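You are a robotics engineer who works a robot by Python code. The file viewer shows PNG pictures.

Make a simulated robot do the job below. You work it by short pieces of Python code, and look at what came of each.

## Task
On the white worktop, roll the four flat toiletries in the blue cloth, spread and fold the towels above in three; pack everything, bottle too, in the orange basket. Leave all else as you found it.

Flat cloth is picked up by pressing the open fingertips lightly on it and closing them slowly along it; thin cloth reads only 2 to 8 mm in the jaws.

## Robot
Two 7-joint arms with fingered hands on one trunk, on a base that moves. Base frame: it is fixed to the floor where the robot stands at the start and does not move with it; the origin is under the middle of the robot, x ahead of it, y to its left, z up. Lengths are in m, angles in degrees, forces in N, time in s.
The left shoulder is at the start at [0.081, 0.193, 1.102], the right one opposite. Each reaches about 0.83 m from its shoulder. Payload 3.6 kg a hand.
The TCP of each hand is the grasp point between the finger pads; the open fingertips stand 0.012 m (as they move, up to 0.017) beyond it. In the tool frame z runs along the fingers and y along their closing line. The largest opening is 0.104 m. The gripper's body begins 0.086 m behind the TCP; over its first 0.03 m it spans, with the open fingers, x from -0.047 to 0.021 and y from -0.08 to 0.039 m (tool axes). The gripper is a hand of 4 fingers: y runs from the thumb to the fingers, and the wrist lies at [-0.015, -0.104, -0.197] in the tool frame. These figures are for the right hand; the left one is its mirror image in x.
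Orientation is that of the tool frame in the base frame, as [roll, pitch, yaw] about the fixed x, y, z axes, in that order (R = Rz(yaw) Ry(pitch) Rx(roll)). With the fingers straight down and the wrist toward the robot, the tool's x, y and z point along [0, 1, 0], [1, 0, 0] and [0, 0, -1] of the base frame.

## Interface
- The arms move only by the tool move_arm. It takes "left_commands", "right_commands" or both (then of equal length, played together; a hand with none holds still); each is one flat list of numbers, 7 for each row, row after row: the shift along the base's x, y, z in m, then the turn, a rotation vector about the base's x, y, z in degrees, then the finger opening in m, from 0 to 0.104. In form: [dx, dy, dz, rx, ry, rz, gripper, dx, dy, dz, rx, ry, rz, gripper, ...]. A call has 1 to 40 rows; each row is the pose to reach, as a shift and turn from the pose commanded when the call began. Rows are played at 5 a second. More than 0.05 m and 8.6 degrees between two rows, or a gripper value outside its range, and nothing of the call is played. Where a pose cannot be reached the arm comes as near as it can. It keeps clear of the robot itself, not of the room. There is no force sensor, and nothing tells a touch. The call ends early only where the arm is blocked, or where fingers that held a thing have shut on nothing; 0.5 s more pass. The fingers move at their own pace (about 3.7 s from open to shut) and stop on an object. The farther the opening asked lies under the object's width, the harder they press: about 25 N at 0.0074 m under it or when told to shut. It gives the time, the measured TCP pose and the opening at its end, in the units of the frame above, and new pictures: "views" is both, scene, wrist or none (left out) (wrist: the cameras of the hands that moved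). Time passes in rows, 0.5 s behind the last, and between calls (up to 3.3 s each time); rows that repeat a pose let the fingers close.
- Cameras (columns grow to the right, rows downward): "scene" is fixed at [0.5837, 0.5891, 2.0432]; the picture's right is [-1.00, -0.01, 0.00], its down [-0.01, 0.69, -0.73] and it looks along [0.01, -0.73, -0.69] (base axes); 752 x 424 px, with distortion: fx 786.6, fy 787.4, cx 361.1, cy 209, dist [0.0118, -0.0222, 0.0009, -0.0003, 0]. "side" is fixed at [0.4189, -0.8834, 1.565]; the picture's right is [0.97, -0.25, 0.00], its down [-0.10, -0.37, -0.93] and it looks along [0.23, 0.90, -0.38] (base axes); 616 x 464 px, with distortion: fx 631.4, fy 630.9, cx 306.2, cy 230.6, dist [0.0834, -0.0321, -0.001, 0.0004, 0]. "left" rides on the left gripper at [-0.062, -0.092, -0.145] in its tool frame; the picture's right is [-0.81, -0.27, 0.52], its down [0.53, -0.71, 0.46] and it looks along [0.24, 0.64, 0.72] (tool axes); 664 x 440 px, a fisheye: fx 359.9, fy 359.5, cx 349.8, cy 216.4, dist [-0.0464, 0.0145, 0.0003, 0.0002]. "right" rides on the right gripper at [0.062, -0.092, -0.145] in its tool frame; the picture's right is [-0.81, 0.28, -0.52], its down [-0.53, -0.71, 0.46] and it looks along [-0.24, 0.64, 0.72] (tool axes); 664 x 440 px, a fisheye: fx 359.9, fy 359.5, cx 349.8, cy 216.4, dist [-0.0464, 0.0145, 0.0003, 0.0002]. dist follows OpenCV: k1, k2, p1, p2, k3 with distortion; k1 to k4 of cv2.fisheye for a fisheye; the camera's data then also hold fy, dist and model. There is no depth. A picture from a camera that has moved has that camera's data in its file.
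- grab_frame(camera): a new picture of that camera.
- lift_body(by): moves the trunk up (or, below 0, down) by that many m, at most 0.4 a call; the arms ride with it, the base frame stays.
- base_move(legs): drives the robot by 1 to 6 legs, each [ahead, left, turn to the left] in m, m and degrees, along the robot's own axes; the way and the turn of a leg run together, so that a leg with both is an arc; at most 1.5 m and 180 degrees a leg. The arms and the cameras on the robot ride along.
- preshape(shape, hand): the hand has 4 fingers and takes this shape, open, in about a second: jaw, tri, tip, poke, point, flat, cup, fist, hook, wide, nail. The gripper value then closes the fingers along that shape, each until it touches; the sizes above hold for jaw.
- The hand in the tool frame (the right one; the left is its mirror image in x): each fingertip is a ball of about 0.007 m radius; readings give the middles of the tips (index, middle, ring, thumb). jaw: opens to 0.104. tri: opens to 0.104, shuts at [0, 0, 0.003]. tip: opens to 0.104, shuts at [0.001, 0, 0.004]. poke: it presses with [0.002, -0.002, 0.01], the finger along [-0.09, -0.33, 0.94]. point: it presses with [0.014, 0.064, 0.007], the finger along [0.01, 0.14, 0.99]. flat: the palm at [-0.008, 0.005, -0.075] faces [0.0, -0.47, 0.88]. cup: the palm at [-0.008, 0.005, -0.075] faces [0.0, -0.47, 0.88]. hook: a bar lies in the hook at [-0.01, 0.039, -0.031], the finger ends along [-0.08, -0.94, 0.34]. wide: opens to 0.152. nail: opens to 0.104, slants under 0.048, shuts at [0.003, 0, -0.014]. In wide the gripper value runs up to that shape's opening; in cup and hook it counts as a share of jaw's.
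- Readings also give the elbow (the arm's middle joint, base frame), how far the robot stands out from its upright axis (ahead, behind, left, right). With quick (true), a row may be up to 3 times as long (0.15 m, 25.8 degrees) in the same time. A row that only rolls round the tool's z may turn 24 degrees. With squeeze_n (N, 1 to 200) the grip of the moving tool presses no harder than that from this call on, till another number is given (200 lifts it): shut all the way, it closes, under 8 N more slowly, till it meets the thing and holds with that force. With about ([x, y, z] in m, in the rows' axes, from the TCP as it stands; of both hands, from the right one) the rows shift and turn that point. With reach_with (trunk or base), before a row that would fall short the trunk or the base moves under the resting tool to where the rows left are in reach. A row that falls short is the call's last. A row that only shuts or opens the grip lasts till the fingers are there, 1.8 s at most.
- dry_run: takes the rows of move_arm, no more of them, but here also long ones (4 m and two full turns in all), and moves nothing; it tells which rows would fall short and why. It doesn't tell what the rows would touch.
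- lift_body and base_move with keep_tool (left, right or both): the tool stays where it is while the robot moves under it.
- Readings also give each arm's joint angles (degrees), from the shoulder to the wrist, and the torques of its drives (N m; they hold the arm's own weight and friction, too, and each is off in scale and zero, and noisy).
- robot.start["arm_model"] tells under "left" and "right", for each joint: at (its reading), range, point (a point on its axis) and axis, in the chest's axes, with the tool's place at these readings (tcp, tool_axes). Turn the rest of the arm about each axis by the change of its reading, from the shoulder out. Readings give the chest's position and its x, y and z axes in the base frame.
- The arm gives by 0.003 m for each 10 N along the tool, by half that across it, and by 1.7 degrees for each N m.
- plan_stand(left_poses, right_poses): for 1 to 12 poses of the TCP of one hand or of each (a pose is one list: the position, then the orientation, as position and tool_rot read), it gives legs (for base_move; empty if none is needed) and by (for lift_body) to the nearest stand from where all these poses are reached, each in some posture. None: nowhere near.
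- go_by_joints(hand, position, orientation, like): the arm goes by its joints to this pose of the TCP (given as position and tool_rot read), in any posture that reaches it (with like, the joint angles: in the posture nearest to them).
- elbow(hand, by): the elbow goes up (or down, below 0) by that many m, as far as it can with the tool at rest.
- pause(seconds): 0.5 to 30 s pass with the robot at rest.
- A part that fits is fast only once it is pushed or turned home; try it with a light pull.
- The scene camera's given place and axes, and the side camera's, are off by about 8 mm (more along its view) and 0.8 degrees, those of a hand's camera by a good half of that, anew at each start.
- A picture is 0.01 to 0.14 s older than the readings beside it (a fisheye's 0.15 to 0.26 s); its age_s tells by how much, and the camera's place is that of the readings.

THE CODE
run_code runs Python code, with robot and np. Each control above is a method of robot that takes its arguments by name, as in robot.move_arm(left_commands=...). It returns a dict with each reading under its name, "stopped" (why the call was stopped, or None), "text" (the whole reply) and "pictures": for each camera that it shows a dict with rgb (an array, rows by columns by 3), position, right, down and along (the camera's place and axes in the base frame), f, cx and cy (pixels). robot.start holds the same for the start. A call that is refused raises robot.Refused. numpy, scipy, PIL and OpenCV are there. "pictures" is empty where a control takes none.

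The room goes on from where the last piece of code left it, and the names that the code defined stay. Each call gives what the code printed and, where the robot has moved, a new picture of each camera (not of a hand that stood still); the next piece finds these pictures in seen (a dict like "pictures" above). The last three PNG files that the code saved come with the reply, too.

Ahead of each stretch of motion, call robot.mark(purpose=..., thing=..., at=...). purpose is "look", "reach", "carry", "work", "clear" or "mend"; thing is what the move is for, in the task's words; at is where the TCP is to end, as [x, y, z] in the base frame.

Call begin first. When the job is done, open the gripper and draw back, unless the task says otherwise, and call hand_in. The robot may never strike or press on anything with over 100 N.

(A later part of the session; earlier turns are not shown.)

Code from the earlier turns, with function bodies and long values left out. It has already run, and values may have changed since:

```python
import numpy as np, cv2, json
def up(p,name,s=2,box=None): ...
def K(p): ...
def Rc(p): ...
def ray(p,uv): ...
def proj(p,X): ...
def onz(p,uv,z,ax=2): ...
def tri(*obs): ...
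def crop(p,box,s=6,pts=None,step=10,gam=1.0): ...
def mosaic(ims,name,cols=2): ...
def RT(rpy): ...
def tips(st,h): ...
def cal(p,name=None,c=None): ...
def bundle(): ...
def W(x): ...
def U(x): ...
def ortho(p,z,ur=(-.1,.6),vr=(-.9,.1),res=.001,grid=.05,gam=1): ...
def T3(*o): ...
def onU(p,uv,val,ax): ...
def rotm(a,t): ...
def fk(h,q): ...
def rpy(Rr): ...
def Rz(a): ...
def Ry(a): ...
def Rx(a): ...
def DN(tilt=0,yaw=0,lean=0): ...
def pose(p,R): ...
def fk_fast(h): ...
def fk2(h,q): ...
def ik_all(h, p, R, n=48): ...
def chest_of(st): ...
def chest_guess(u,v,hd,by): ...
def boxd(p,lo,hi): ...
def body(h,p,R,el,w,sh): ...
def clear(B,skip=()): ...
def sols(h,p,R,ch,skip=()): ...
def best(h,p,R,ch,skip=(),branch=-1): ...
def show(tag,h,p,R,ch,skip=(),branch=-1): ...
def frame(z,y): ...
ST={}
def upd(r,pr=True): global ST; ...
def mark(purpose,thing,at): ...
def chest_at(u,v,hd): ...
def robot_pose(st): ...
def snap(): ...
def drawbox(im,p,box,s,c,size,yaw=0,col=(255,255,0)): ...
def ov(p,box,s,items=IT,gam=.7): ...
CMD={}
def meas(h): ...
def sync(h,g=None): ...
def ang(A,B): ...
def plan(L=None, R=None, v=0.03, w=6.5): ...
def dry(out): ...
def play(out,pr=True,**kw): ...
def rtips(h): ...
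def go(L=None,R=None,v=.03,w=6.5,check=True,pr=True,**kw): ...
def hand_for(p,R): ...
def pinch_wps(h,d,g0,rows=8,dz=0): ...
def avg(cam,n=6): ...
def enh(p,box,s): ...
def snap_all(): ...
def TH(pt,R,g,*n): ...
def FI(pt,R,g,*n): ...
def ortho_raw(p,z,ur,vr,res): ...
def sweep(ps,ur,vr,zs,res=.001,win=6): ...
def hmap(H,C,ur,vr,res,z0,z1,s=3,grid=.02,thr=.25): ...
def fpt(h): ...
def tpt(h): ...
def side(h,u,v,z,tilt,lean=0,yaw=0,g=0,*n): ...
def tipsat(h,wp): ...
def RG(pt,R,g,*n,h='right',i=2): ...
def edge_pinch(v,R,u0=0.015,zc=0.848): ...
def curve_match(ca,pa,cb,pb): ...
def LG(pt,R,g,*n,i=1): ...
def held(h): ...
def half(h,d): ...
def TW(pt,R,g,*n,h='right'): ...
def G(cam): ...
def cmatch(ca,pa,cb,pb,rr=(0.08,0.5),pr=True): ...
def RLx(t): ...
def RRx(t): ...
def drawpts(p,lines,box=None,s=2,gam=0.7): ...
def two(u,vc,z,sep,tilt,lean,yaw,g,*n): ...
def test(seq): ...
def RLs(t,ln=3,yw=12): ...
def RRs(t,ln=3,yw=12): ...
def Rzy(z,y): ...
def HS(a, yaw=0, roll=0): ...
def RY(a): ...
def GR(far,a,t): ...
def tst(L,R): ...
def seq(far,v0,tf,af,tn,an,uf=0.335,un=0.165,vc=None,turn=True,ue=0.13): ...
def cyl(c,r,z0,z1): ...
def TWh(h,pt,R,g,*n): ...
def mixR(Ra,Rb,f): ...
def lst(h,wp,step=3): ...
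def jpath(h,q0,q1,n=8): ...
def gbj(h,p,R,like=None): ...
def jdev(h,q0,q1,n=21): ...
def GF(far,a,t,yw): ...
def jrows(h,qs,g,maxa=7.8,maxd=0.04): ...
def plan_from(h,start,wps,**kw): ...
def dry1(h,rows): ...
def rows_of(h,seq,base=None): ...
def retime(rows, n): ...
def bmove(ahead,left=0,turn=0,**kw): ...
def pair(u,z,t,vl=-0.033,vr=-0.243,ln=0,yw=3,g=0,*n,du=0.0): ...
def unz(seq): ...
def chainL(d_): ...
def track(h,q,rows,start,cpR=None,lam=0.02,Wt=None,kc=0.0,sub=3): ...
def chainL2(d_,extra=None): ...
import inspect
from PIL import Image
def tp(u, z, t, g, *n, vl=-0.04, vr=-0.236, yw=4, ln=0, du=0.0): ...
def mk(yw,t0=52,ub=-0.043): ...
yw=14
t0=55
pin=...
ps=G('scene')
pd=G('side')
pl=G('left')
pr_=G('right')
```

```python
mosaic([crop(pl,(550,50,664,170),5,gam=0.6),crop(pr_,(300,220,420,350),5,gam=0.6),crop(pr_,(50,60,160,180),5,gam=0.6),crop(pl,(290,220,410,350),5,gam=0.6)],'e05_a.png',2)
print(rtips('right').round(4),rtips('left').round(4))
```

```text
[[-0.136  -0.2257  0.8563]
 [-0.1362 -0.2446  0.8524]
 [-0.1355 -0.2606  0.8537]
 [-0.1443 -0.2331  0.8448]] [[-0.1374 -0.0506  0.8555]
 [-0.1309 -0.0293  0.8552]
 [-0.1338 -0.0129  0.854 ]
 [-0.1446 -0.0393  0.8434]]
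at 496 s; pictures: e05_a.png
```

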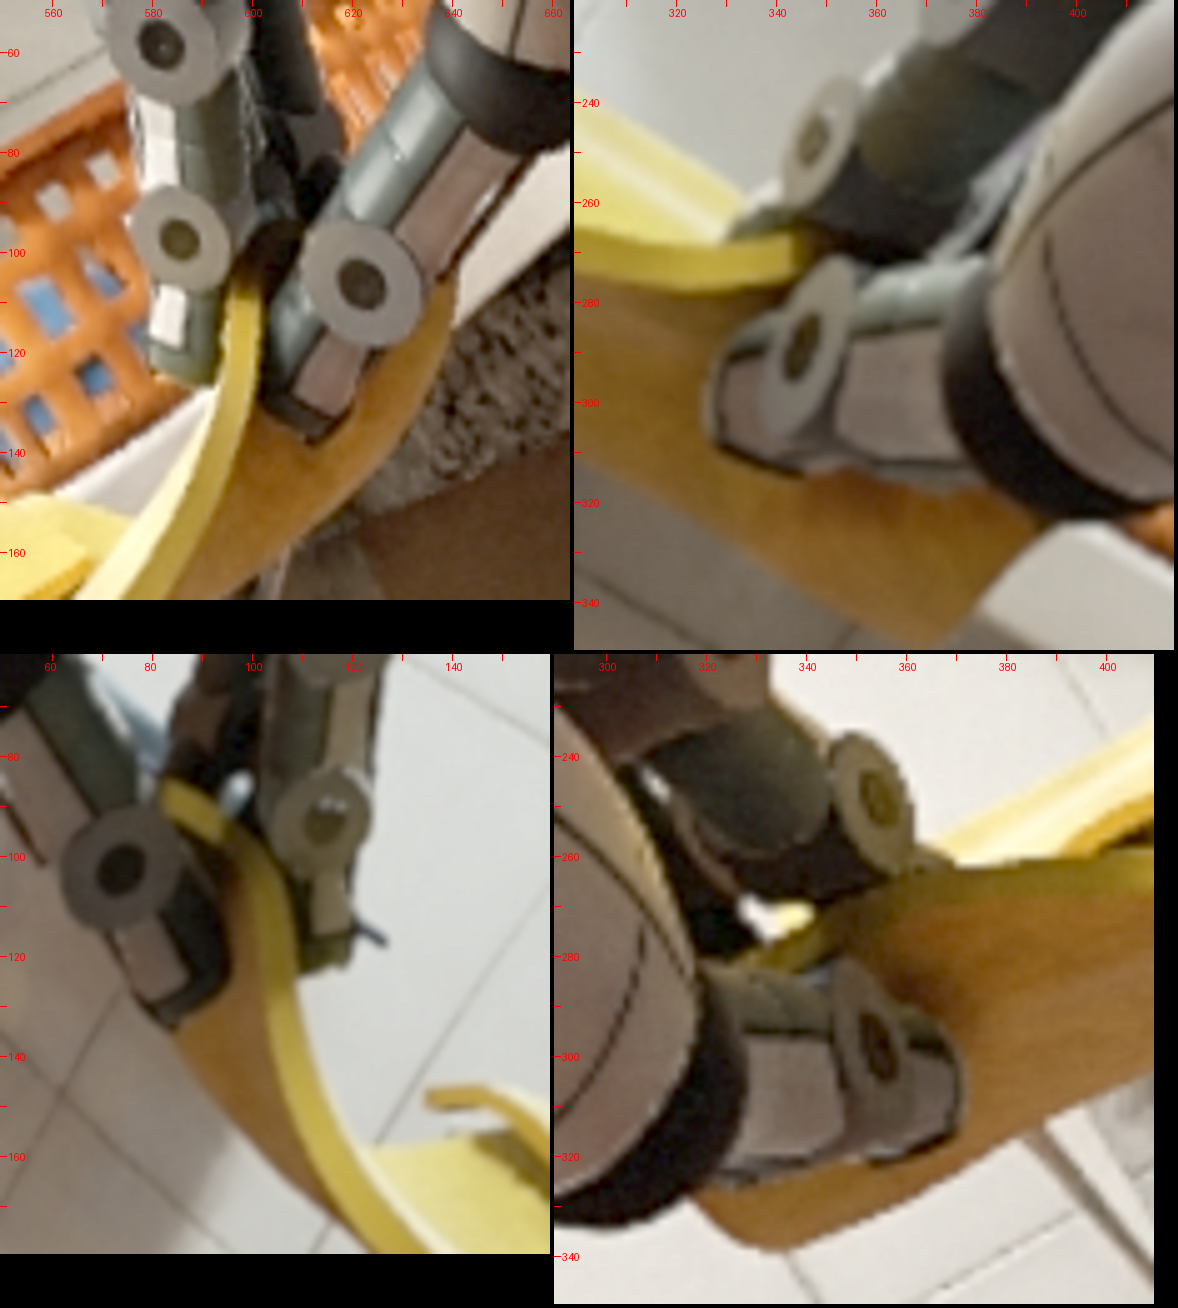

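```python
kw=dict(vl=-0.039,vr=-0.234)
fold=[tp(-0.137,0.875,53,0,yw=13,**kw),tp(-0.113,0.912,48,0,yw=11,**kw),tp(-0.078,0.937,40,0,yw=8,**kw),tp(-0.035,0.947,27,0,yw=5,**kw),tp(0.006,0.934,12,0,**kw),tp(0.036,0.903,0,0,**kw),tp(0.048,0.872,-8,0,2,du=0.003,**kw)]
print(tst(*unz(fold)))
mark('work','yellow towel',(0.056,-0.234,0.873))
go(*unz(fold),v=0.025)
print(held('left'),held('right'))
ps=G('scene'); pd=G('side'); pl=G('left'); pr_=G('right')
mosaic([ortho(ps,0.855,(-0.2,0.25),(-0.4,0.05),0.0007,gam=0.8),crop(pd,(150,380,420,464),2.5)],'e06_a.png',2)
```

```text
every row is in reach 
left joints allow a turn about the tool's z of : [150.0, -70.0]
right joints allow a turn about the tool's z of : [50.0, -150.0]
left [ 0.0587 -0.0402  0.8744] z [-0.14  0.01 -0.99] y [ 0.99 -0.07 -0.14] open 0.0 q [35, 12, -19, 107, 9, -91, 18] el [-0.26  0.08  0.97]
right [ 0.053  -0.2332  0.8737] z [-0.13 -0.   -0.99] y [ 0.99  0.08 -0.13] open 0.0 q [54, 27, -54, 105, 23, -85, 50] el [-0.2  -0.48  1.03]
0.0144 0.0094
at 500 s; pictures: scene, right, left, side, e06_a.png
```

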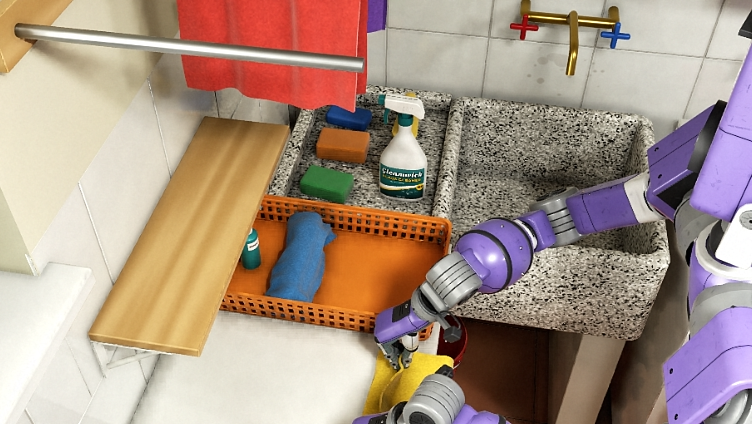

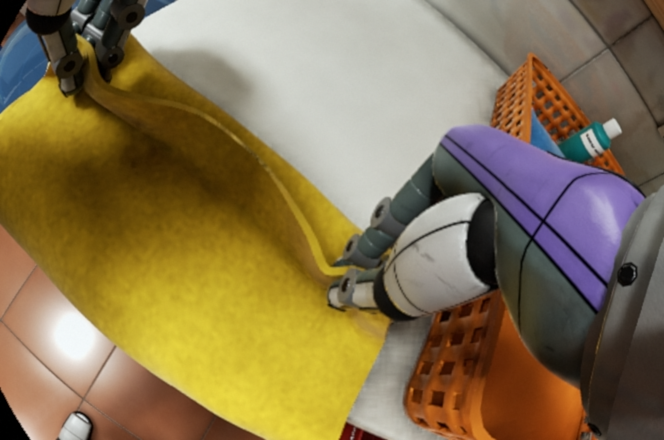

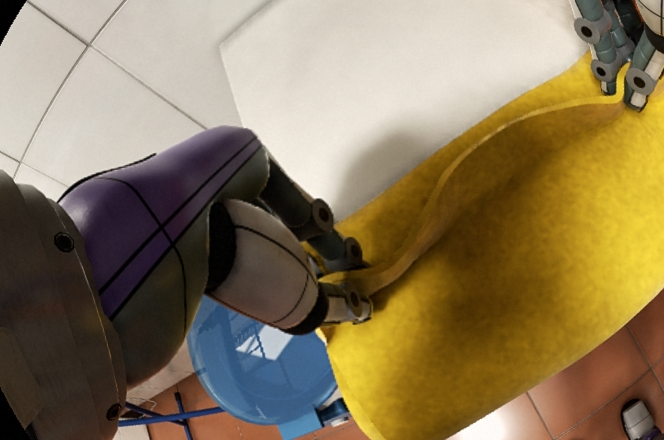

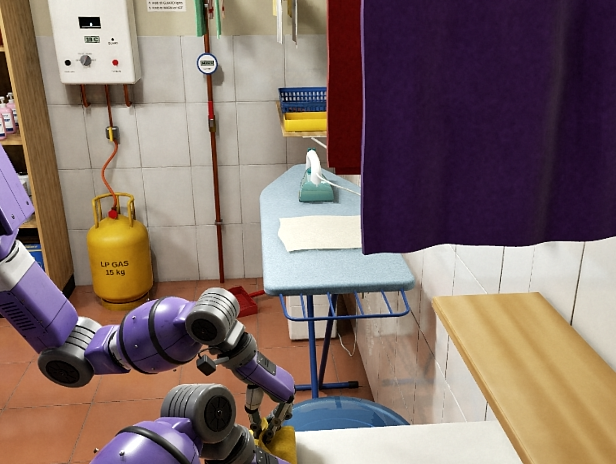

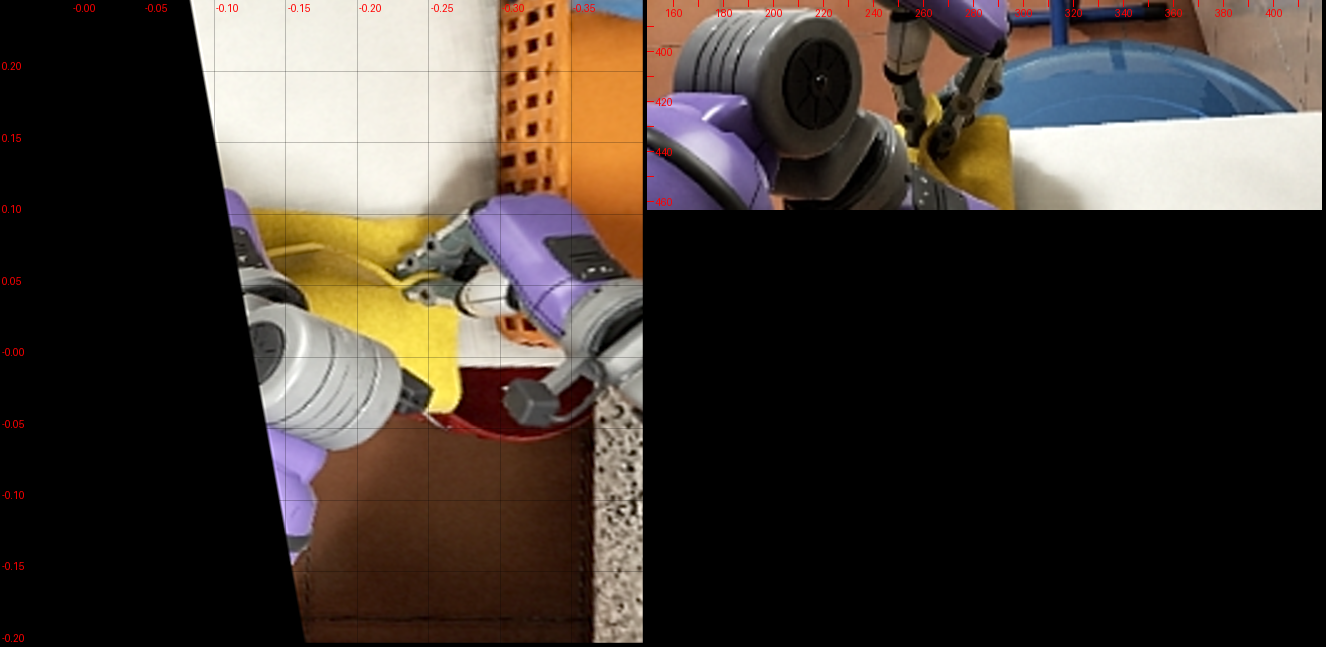

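```python
mosaic([ortho(pl,0.845,(-0.12,0.18),(-0.33,0.05),0.0006,gam=0.7),ortho(pr_,0.845,(-0.12,0.18),(-0.33,0.05),0.0006,gam=0.7)],'e07_a.png',2)
print(rtips('right').round(4),rtips('left').round(4))
```

```text
[[ 0.0584 -0.227   0.8674]
 [ 0.0528 -0.2458  0.8711]
 [ 0.0547 -0.2605  0.8735]
 [ 0.0459 -0.2301  0.8708]] [[ 0.0592 -0.0494  0.8701]
 [ 0.0618 -0.0272  0.8691]
 [ 0.0605 -0.0128  0.8732]
 [ 0.0459 -0.0407  0.8711]]
at 500 s; pictures: e07_a.png
```

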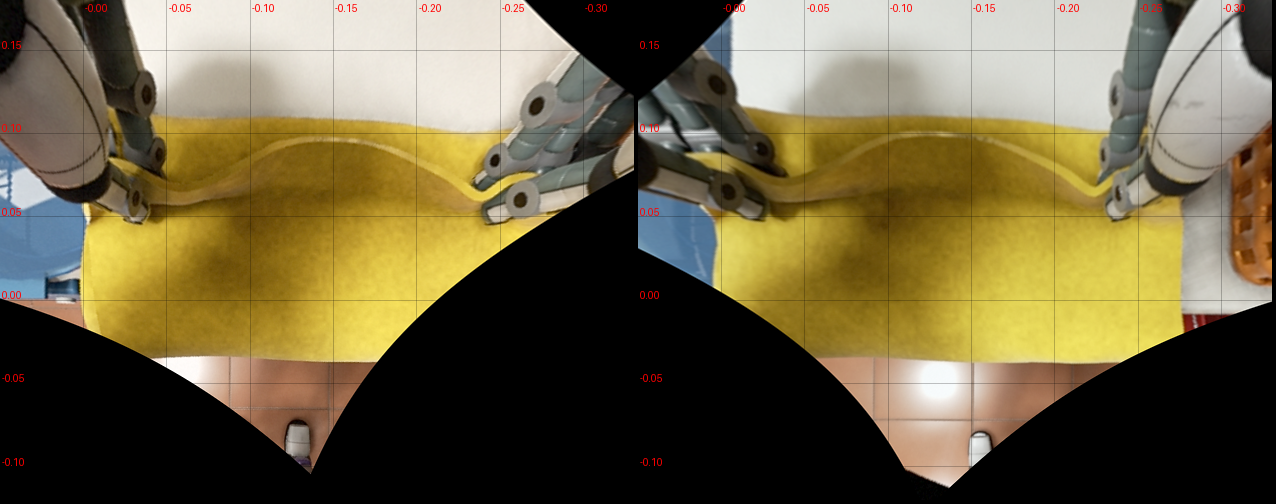

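```python
kw=dict(vl=-0.040,vr=-0.231)
k2=dict(vl=-0.068,vr=-0.214)
rel=[tp(0.052,0.872,0,0.02,3,du=0.001,**kw),tp(0.058,0.879,8,0.04,3,**kw)]
app=[tp(0.03,0.905,25,0.05,yw=7,vl=-0.048,vr=-0.226),tp(-0.025,0.898,48,0.056,yw=11,vl=-0.062,vr=-0.218),tp(-0.054,0.868,62,0.056,yw=12,**k2)]
pin=[tp(-0.054,0.835,62,0.056,2,yw=12,**k2),tp(-0.044,0.815,62,0.056,2,yw=12,**k2),tp(-0.017,0.816,62,0.052,2,yw=12,**k2),tp(-0.015,0.831,62,0.028,4,yw=12,**k2),tp(-0.0145,0.838,62,0.012,3,yw=12,**k2),tp(-0.0135,0.843,62,0,3,yw=12,**k2)]
def tw(u,vc,z,t,g=0,*n,sep=0.148,ln=2,yw=12): return two(u,vc,z,sep,t,ln,yw,g,*n)
car=[tw(0.005,-0.141,0.90,55,ln=1),tw(0.05,-0.141,0.975,45),tw(0.10,-0.16,1.04,38),tw(0.16,-0.30,1.06,34),tw(0.20,-0.434,1.02,30),tw(0.205,-0.434,0.965,28)]
lay=[tw(0.178,-0.434,0.925,22),tw(0.145,-0.434,0.89,16),tw(0.12,-0.434,0.868,12)]
print(tst(*unz(rel+app+pin))); print(tst(*unz(rel+app+pin+car+lay)))
```

```text
every row is in reach 
every row is in reach
at 500 s; pictures: scene, side
```

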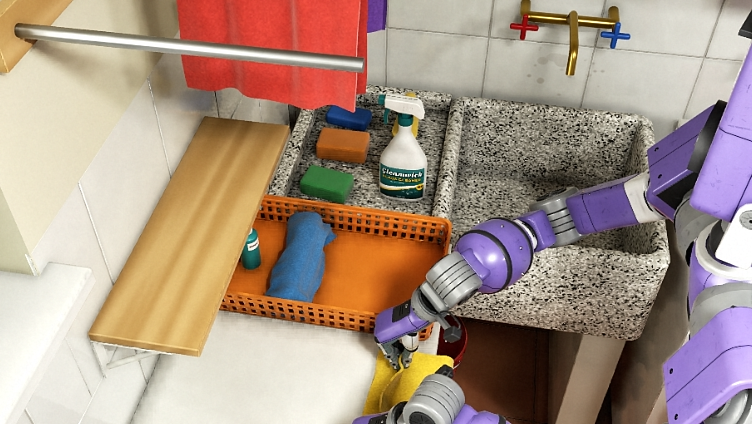

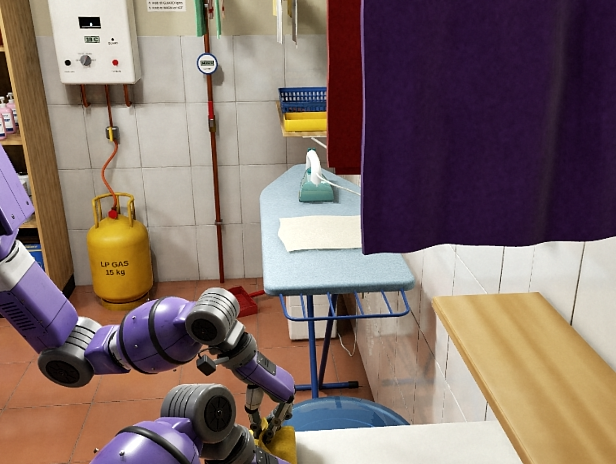

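```python
ch=chest_of(ST)
def elb(L,R,step=6):
    out=plan(L,R); ch=chest_of(ST)
    for h in out:
        Q=track(h,ST[h+'_joint angles'],out[h],CMD[h])
        for i in list(range(0,len(Q),step))+[len(Q)-1]:
            q=Q[i]; p,R_,pts,ax=fk2(h,q); print(h,i,np.round(q).astype(int),'el',(ch[0]+ch[1]@pts[3]).round(2),'wr',(ch[0]+ch[1]@pts[5]).round(2))
elb(*unz(rel+app+pin+car+lay),step=9)
mark('clear','yellow towel',(0.085,-0.231,0.885))
go(*unz(rel),pr=False)
mark('reach','yellow towel',(-0.04,-0.214,0.90))
go(*unz(app))
ps=G('scene'); pd=G('side'); pl=G('left'); pr_=G('right')
mosaic([ortho(ps,0.855,(-0.2,0.25),(-0.4,0.05),0.0007,gam=0.8),crop(pd,(150,380,420,464),2.5)],'e08_a.png',2)
```

```text
left 0 [ 33  13 -19 108   8 -88  19] el [-0.27  0.09  0.97] wr [-0.02 -0.02  1.08]
left 9 [ 10  17 -19 126 -10 -49  24] el [-0.39  0.11  0.96] wr [-0.14 -0.01  1.04]
left 18 [-13  -6  -1 102 -28  30  21] el [-0.51 -0.    0.98] wr [-0.25 -0.01  0.86]
left 27 [ -8  -5  -1  99 -28  29  22] el [-0.49 -0.    0.97] wr [-0.23 -0.01  0.85]
left 36 [  9  22 -20 129 -15 -33  33] el [-0.4   0.14  0.97] wr [-0.15 -0.    1.04]
left 45 [ 51  -5 -38  99 -15 -66  31] el [-0.19 -0.02  1.01] wr [-0.02 -0.2   1.17]
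left 54 [ 54 -20 -41  62 -23 -54  44] el [-0.19 -0.1   1.04] wr [ 0.01 -0.3   1.06]
left 56 [ 49 -20 -43  64 -21 -59  42] el [-0.21 -0.1   1.02] wr [-0.02 -0.31  1.04]
right 0 [ 53  27 -54 106  20 -83  51] el [-0.2  -0.48  1.03] wr [-0.03 -0.25  1.08]
right 9 [ 38  35 -59 123 -24 -65  67] el [-0.28 -0.52  1.01] wr [-0.14 -0.26  1.04]
right 18 [  20   33  -69   99 -100  -62  120] el [-0.36 -0.51  0.98] wr [-0.25 -0.27  0.85]
right 27 [ 23  32 -68  96 -98 -59 122] el [-0.35 -0.5   0.98] wr [-0.23 -0.27  0.85]
right 36 [ 37  39 -59 126 -38 -54  76] el [-0.29 -0.54  1.02] wr [-0.15 -0.28  1.04]
right 45 [ 63  64 -52 110  24 -33  53] el [-0.26 -0.63  1.16] wr [-0.02 -0.47  1.16]
right 54 [ 70  65 -75  85  55 -14  26] el [-0.25 -0.63  1.17] wr [ 0.01 -0.56  1.06]
right 56 [ 67  67 -76  88  53 -18  28] el [-0.27 -0.63  1.16] wr [-0.02 -0.56  1.04]
left joints allow a turn about the tool's z of : [220.0, -60.0]
right joints allow a turn about the tool's z of : [90.0, -220.0]
left joints allow a turn about the tool's z of : [260.0, -40.0]
right joints allow a turn about the tool's z of : [80.0, -270.0]
left [-0.04   -0.0711  0.9009] z [ 0.86 -0.19 -0.47] y [ 0.46 -0.1   0.88] open 0.0548 q [-1, 34, -40, 113, -110, -42, 123] el [-0.44  0.19  1.  ]
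right [-0.0405 -0.2112  0.9011] z [ 0.86  0.18 -0.47] y [0.46 0.1  0.88] open 0.0554 q [19, 37, -68, 111, -94, -60, 111] el [-0.37 -0.52  0.99]
at 505 s; pictures: scene, right, left, side, e08_a.png
```

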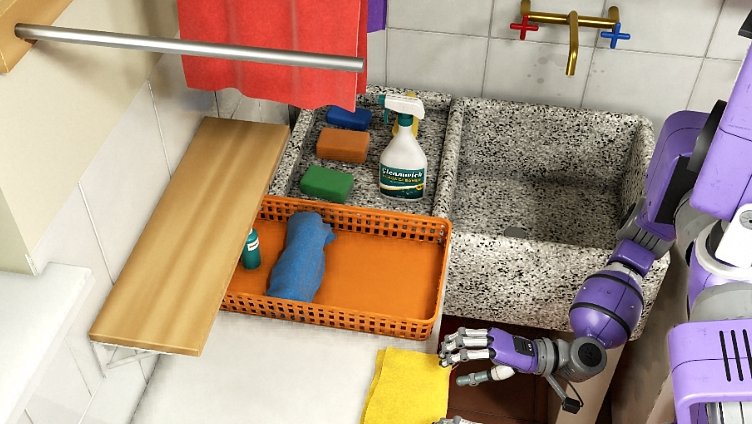

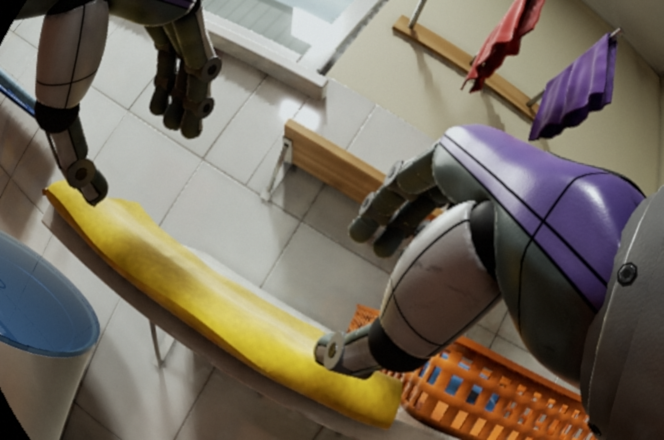

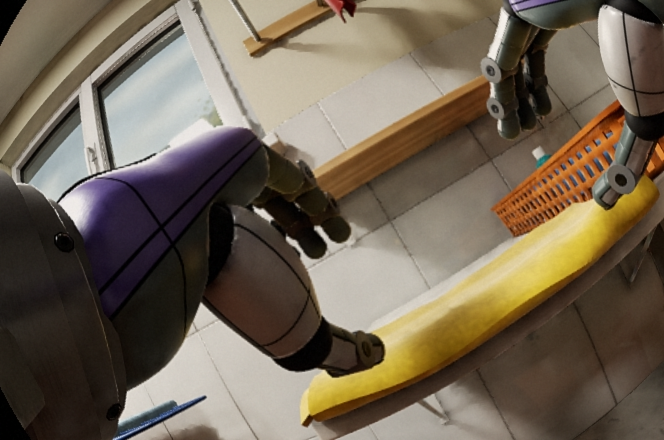

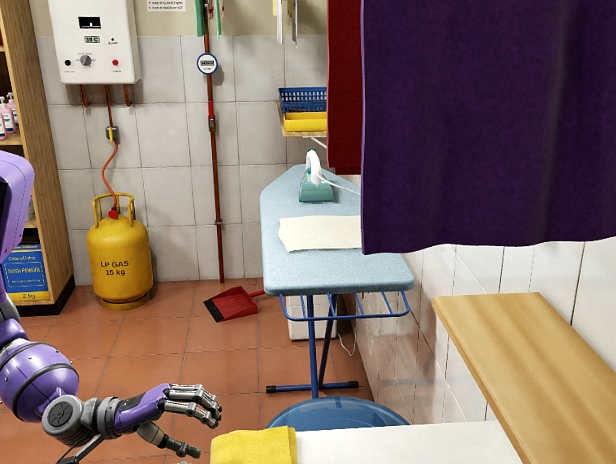

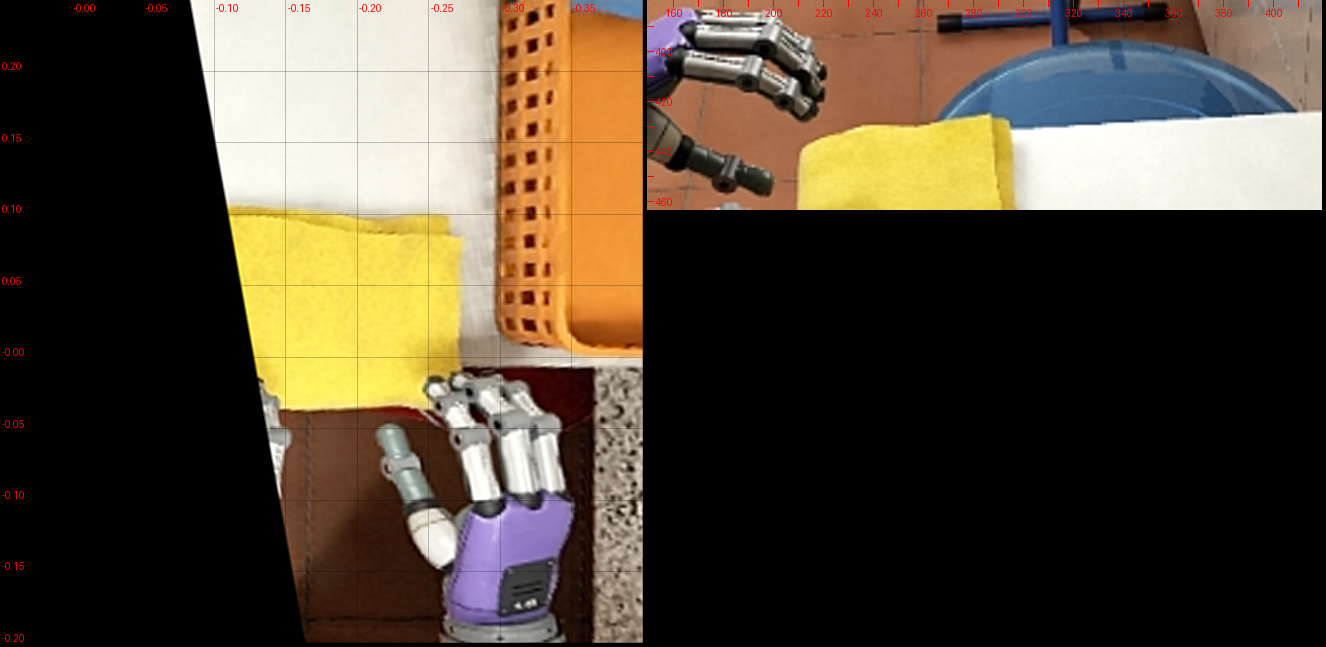

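```python
for uv in [(300,393),(250,367)]: print(onU(pr_,uv,-0.028,0).round(4))
for uv in [(380,398),(430,372)]: print(onU(pl,uv,-0.028,0).round(4))
mark('reach','yellow towel',(-0.01,-0.214,0.853))
go(*unz(pin+[tp(-0.0135,0.843,62,0,2,yw=12,**k2)]),squeeze_n=18)
print(held('left'),held('right'),rtips('left').round(4),rtips('right').round(4))
```

```text
[-0.028  -0.2167  0.8341]
[-0.028  -0.1864  0.8334]
[-0.028  -0.056   0.8376]
[-0.028  -0.0864  0.8377]
left joints allow a turn about the tool's z of : [270.0, -60.0]
right joints allow a turn about the tool's z of : [100.0, -70.0]
left [-0.0125 -0.0682  0.8522] z [ 0.86 -0.18 -0.47] y [ 0.46 -0.1   0.88] open 0.0101 q [7, 32, -44, 99, -114, -46, 133] el [-0.41  0.18  0.98]
right [-0.0124 -0.2134  0.8516] z [ 0.86  0.18 -0.47] y [0.46 0.1  0.88] open 0.0104 q [23, 32, -68, 97, -98, -59, 121] el [-0.35 -0.5   0.98]
0.0193 0.0217 [[-0.0053 -0.0749  0.8612]
 [-0.0006 -0.0594  0.862 ]
 [-0.0018 -0.0421  0.8595]
 [-0.0154 -0.0687  0.846 ]] [[-0.0043 -0.207   0.8599]
 [-0.0015 -0.2221  0.8613]
 [-0.0019 -0.2405  0.8589]
 [-0.0159 -0.2138  0.8427]]
at 510 s; pictures: scene, right, left, side
```

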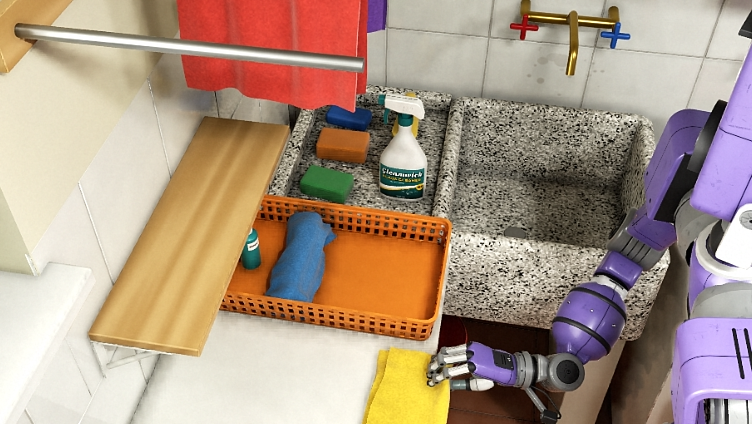

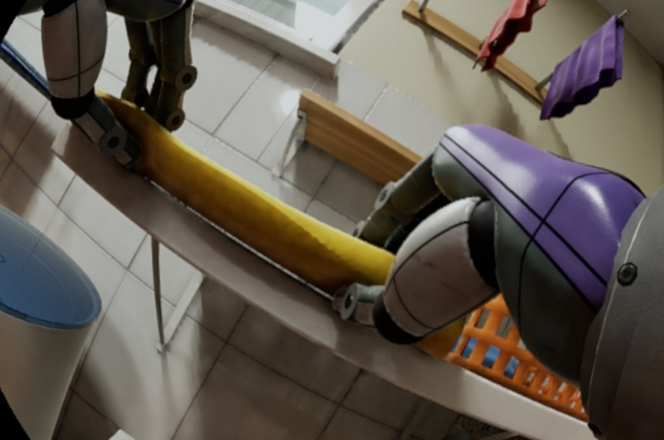

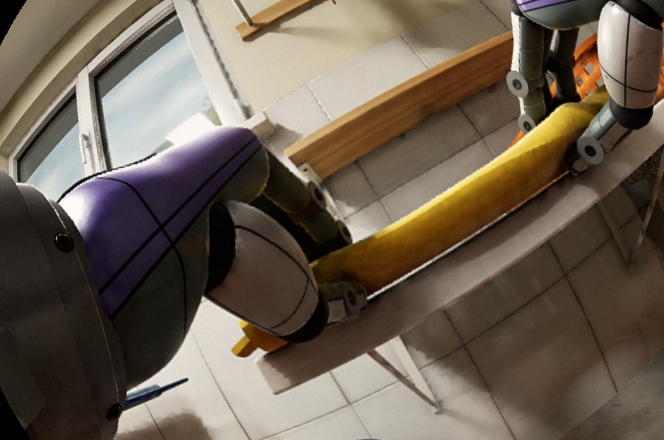

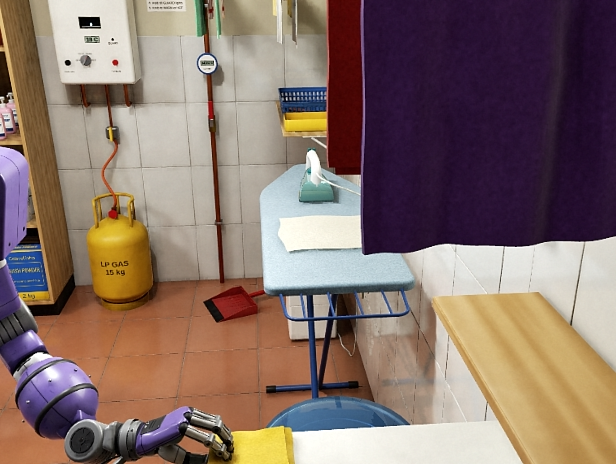

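```python
def tw(u,vc,z,t,g=0,*n,sep=0.145,ln=2,yw=12): return two(u,vc,z,sep,t,ln,yw,g,*n)
car=[tw(-0.002,-0.141,0.895,58,ln=0.5),tw(0.035,-0.141,0.965,48),tw(0.085,-0.16,1.035,40),tw(0.15,-0.30,1.06,35),tw(0.195,-0.434,1.025,30)]
mark('carry','yellow towel',(0.12,-0.506,0.868))
go(*unz(car),v=0.028)
print(held('left'),held('right'))
ps=G('scene'); pd=G('side'); pl=G('left'); pr_=G('right')
```

```text
left joints allow a turn about the tool's z of : [60.0, -40.0]
right joints allow a turn about the tool's z of : [200.0, 0.0]
left [ 0.1945 -0.3617  1.0247] z [ 0.48 -0.14 -0.87] y [ 0.85 -0.18  0.5 ] open 0.0075 q [75, -8, -66, 70, -8, -63, 64] el [-0.12 -0.05  1.1 ]
right [ 0.1952 -0.5067  1.0253] z [ 0.48  0.14 -0.87] y [0.85 0.18 0.5 ] open 0.0067 q [77, 69, -70, 91, 54, -15, 29] el [-0.26 -0.64  1.2 ]
0.0193 0.0197
at 515 s; pictures: scene, right, left, side
```

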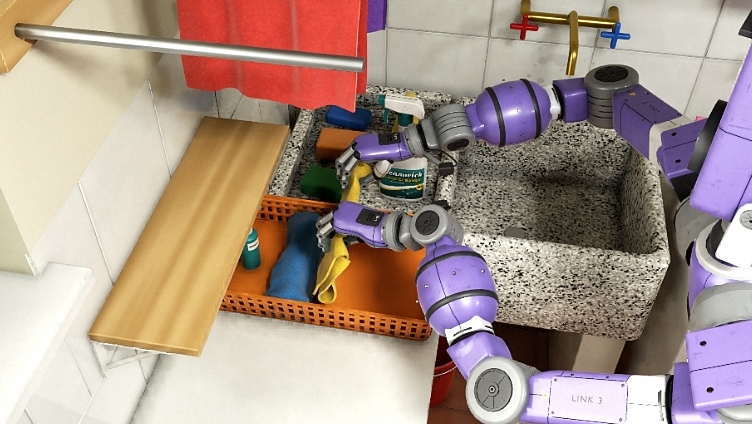

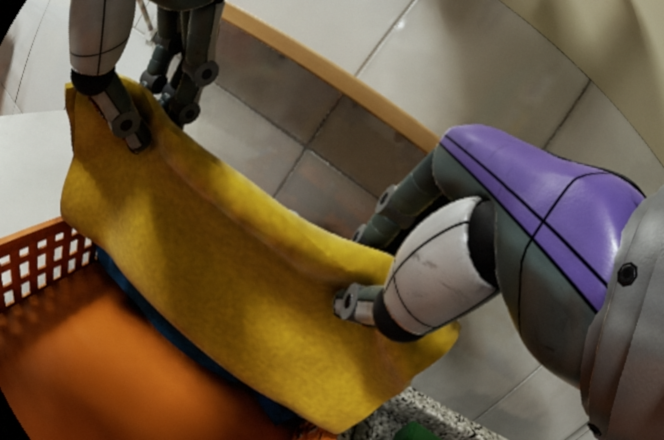

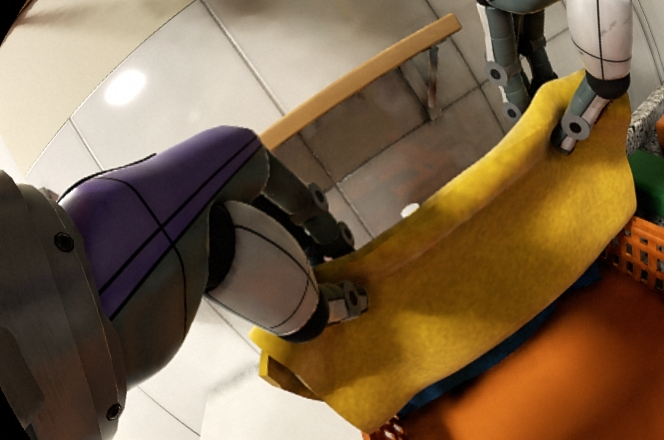

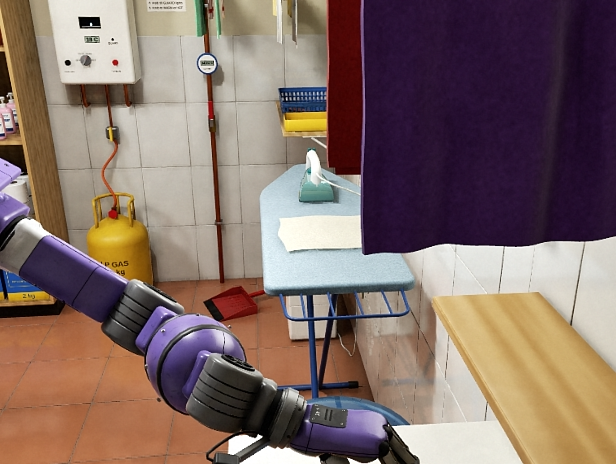

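```python
print('LB',T3((pl,(366,434)),(pr_,(63,215)))); print('RB',T3((pl,(637,213)),(pr_,(338,434))))
print('LT',T3((pl,(252,332)),(pr_,(73,70))))
mosaic([crop(ps,(230,130,470,350),4,gam=0.8),drawpts(pl,[[(0.02,-0.301,0.9),(0.43,-0.301,0.9)],[(0.02,-0.566,0.9),(0.43,-0.566,0.9)],[(0.02,-0.555,0.8445),(0.43,-0.555,0.8445)],[(0.235,-0.31,0.85),(0.235,-0.555,0.85)]],s=1.2),drawpts(pr_,[[(0.02,-0.301,0.9),(0.43,-0.301,0.9)],[(0.02,-0.566,0.9),(0.43,-0.566,0.9)],[(0.02,-0.312,0.8445),(0.43,-0.312,0.8445)],[(0.235,-0.31,0.85),(0.235,-0.555,0.85)]],s=1.2)],'e09_a.png',2)
```

```text
LB (array([ 0.1953, -0.3047,  0.9153]), array([0.0004, 0.0004]))
RB (array([ 0.1981, -0.5678,  0.9166]), array([0.0008, 0.0008]))
LT (array([ 0.1489, -0.3299,  1.0483]), array([0.0046, 0.0046]))
at 515 s; pictures: e09_a.png
```

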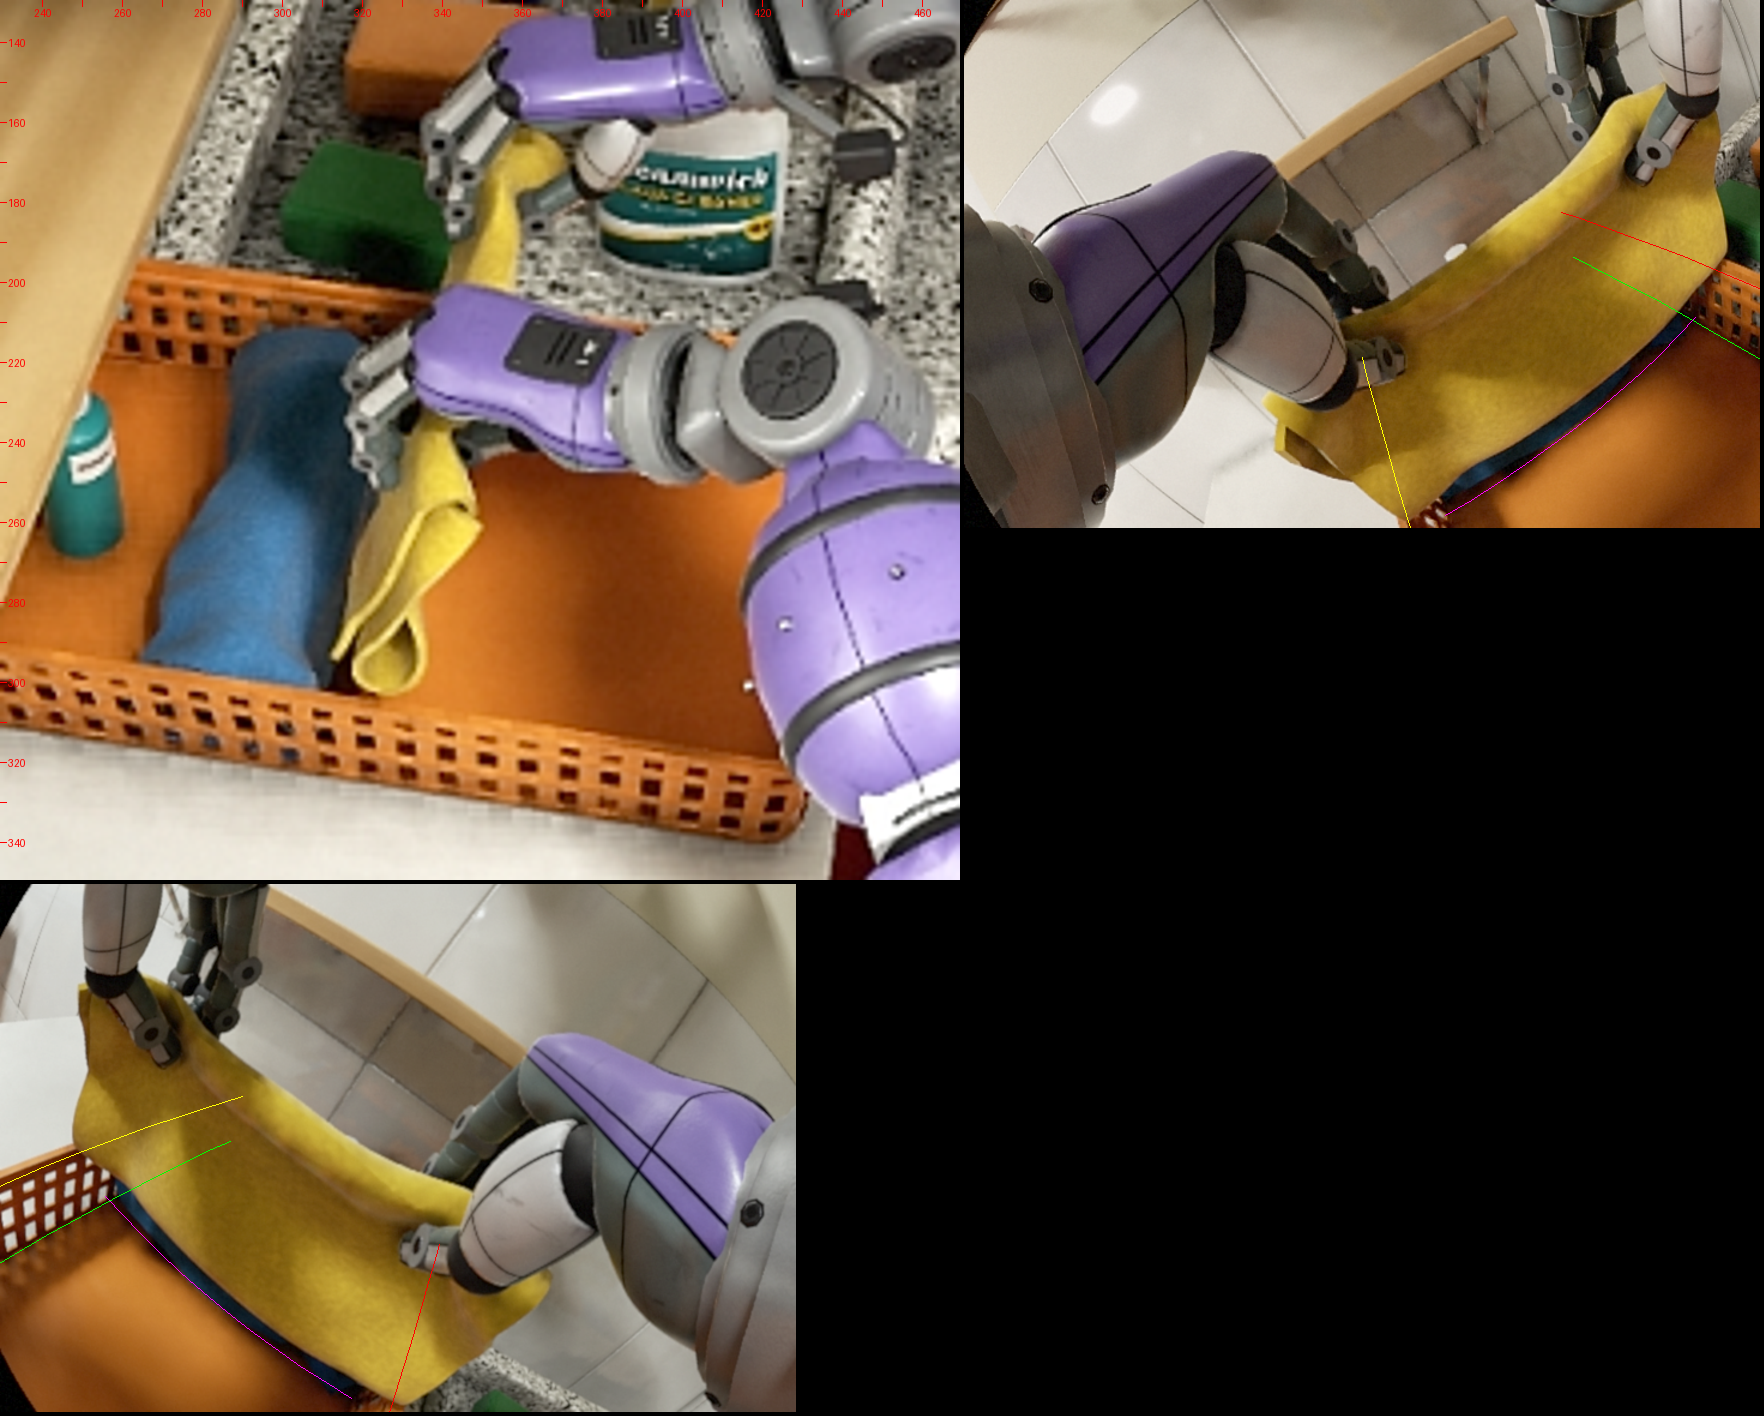

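```python
lay=[tw(0.205,-0.432,1.012,28,sep=0.128,yw=17,ln=3),tw(0.208,-0.432,0.962,25,sep=0.128,yw=17,ln=3),tw(0.185,-0.433,0.93,21,sep=0.132,yw=15,ln=3),tw(0.152,-0.434,0.895,16,sep=0.14,yw=12),tw(0.122,-0.434,0.870,12,sep=0.143,yw=10)]
print(tst(*unz(lay)))
go(*unz(lay),v=0.016)
print(held('left'),held('right'))
ps=G('scene'); pd=G('side'); pl=G('left'); pr_=G('right')
```

```text
every row is in reach 
left joints allow a turn about the tool's z of : [50.0, -30.0]
right joints allow a turn about the tool's z of : [180.0, 0.0]
left [ 0.1216 -0.3626  0.8698] z [ 0.2  -0.07 -0.98] y [ 0.96 -0.17  0.21] open 0.007 q [75, -9, -86, 62, 9, -63, 78] el [-0.12 -0.05  1.09]
right [ 0.1211 -0.5057  0.87  ] z [ 0.2   0.07 -0.98] y [0.96 0.17 0.21] open 0.0058 q [66, 66, -75, 90, 46, -20, 37] el [-0.26 -0.63  1.16]
0.0186 0.0209
at 518 s; pictures: scene, right, left, side
```

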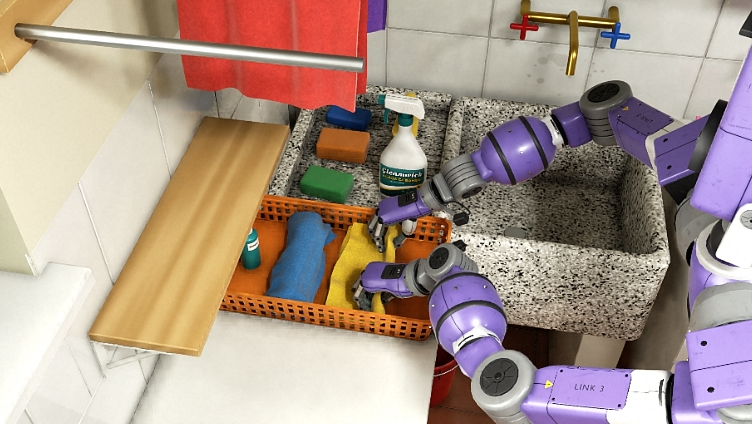

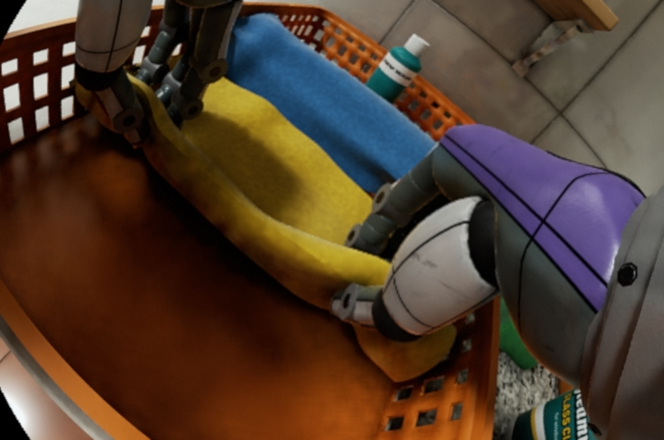

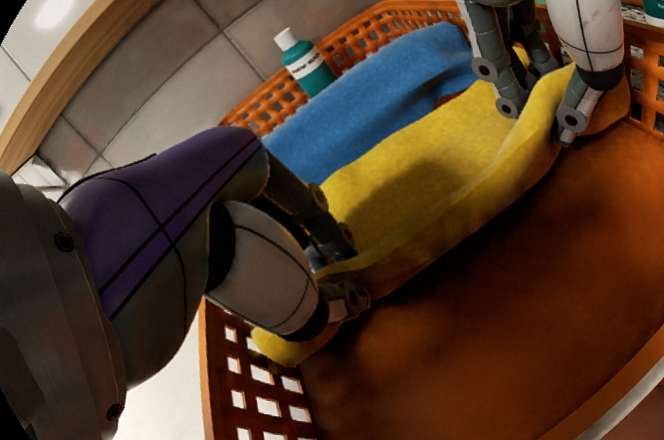

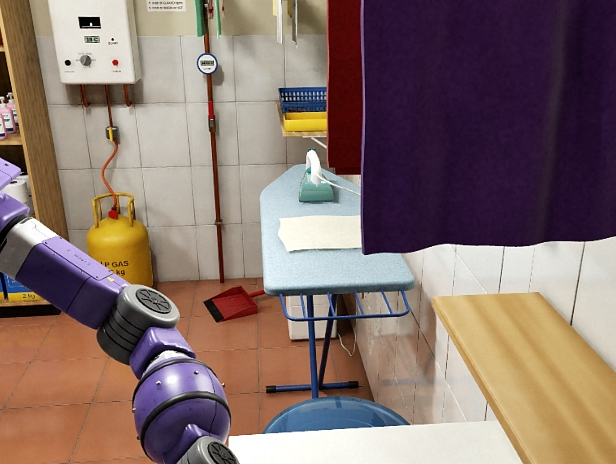

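```python
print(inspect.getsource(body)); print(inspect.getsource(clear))
ch0=chest_of(ST); print(ch0[0].round(3))
D=0.137
ch=(ch0[0]+np.array([D,0,0]),ch0[1])
gF=TWh('right',(0.345,-0.285,1.405),GR('right',70,150),0.024)
gN=TWh('left',(0.155,-0.285,1.405),GR('right',62,155),0.024)
print('far');lst('right',gF); print('near'); lst('left',gN)
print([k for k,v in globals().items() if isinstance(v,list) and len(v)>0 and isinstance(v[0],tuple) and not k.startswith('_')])
```

```text
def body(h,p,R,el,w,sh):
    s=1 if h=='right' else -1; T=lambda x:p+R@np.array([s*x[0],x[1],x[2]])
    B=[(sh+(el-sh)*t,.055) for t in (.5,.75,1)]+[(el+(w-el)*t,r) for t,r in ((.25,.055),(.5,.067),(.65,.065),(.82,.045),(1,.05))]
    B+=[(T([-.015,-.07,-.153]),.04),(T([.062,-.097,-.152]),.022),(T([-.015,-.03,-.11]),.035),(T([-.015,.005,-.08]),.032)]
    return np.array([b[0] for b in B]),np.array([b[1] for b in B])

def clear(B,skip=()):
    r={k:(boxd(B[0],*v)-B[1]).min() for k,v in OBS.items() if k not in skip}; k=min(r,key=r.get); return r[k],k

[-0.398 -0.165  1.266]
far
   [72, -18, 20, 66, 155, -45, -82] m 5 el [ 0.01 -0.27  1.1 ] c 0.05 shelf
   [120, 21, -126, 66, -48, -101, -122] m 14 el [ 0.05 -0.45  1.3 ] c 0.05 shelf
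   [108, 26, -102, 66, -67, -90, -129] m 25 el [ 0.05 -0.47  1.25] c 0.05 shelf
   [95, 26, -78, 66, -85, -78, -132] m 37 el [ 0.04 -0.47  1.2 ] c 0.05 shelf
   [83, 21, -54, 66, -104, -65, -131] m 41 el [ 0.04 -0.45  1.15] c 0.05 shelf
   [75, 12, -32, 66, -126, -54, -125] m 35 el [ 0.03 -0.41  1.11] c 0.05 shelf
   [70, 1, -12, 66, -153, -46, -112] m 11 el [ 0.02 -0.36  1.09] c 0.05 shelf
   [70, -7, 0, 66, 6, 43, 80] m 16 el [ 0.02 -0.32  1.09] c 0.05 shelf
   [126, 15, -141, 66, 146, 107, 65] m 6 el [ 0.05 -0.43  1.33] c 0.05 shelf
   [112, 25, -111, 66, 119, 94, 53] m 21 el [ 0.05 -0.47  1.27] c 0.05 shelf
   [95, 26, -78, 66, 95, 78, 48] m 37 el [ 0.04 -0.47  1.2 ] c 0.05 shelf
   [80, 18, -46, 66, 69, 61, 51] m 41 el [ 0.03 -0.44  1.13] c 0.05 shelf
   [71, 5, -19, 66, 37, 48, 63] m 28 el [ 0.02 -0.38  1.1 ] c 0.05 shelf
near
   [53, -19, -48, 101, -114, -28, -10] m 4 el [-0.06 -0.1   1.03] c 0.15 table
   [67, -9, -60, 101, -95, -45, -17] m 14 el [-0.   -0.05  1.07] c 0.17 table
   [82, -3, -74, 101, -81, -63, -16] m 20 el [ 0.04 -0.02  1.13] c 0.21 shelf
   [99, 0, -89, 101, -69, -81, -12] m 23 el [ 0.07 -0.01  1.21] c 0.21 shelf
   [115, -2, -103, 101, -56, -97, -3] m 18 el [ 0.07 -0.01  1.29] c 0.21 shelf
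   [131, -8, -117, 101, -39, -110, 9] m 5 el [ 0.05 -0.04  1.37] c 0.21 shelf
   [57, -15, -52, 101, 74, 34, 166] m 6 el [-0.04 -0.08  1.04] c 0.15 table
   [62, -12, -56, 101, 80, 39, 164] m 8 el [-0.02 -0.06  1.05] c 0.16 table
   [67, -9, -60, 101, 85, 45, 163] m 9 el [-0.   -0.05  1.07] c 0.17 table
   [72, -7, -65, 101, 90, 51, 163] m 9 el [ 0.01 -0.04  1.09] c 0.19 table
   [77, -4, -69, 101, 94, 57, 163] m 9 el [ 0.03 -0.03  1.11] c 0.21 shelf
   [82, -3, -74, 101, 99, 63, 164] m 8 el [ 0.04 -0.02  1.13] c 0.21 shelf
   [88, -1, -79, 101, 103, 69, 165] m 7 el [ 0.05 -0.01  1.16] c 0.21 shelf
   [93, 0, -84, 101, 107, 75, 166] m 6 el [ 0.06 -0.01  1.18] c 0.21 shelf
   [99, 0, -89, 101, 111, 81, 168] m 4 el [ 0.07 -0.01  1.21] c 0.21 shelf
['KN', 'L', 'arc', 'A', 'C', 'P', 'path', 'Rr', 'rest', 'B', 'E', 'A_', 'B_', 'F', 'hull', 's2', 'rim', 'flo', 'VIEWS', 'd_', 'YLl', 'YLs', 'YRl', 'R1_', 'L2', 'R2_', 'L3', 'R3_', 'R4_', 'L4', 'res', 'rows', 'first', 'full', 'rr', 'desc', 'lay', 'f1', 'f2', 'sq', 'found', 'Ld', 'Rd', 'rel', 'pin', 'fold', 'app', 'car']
at 518 s; pictures: none, as the robot has not moved
```

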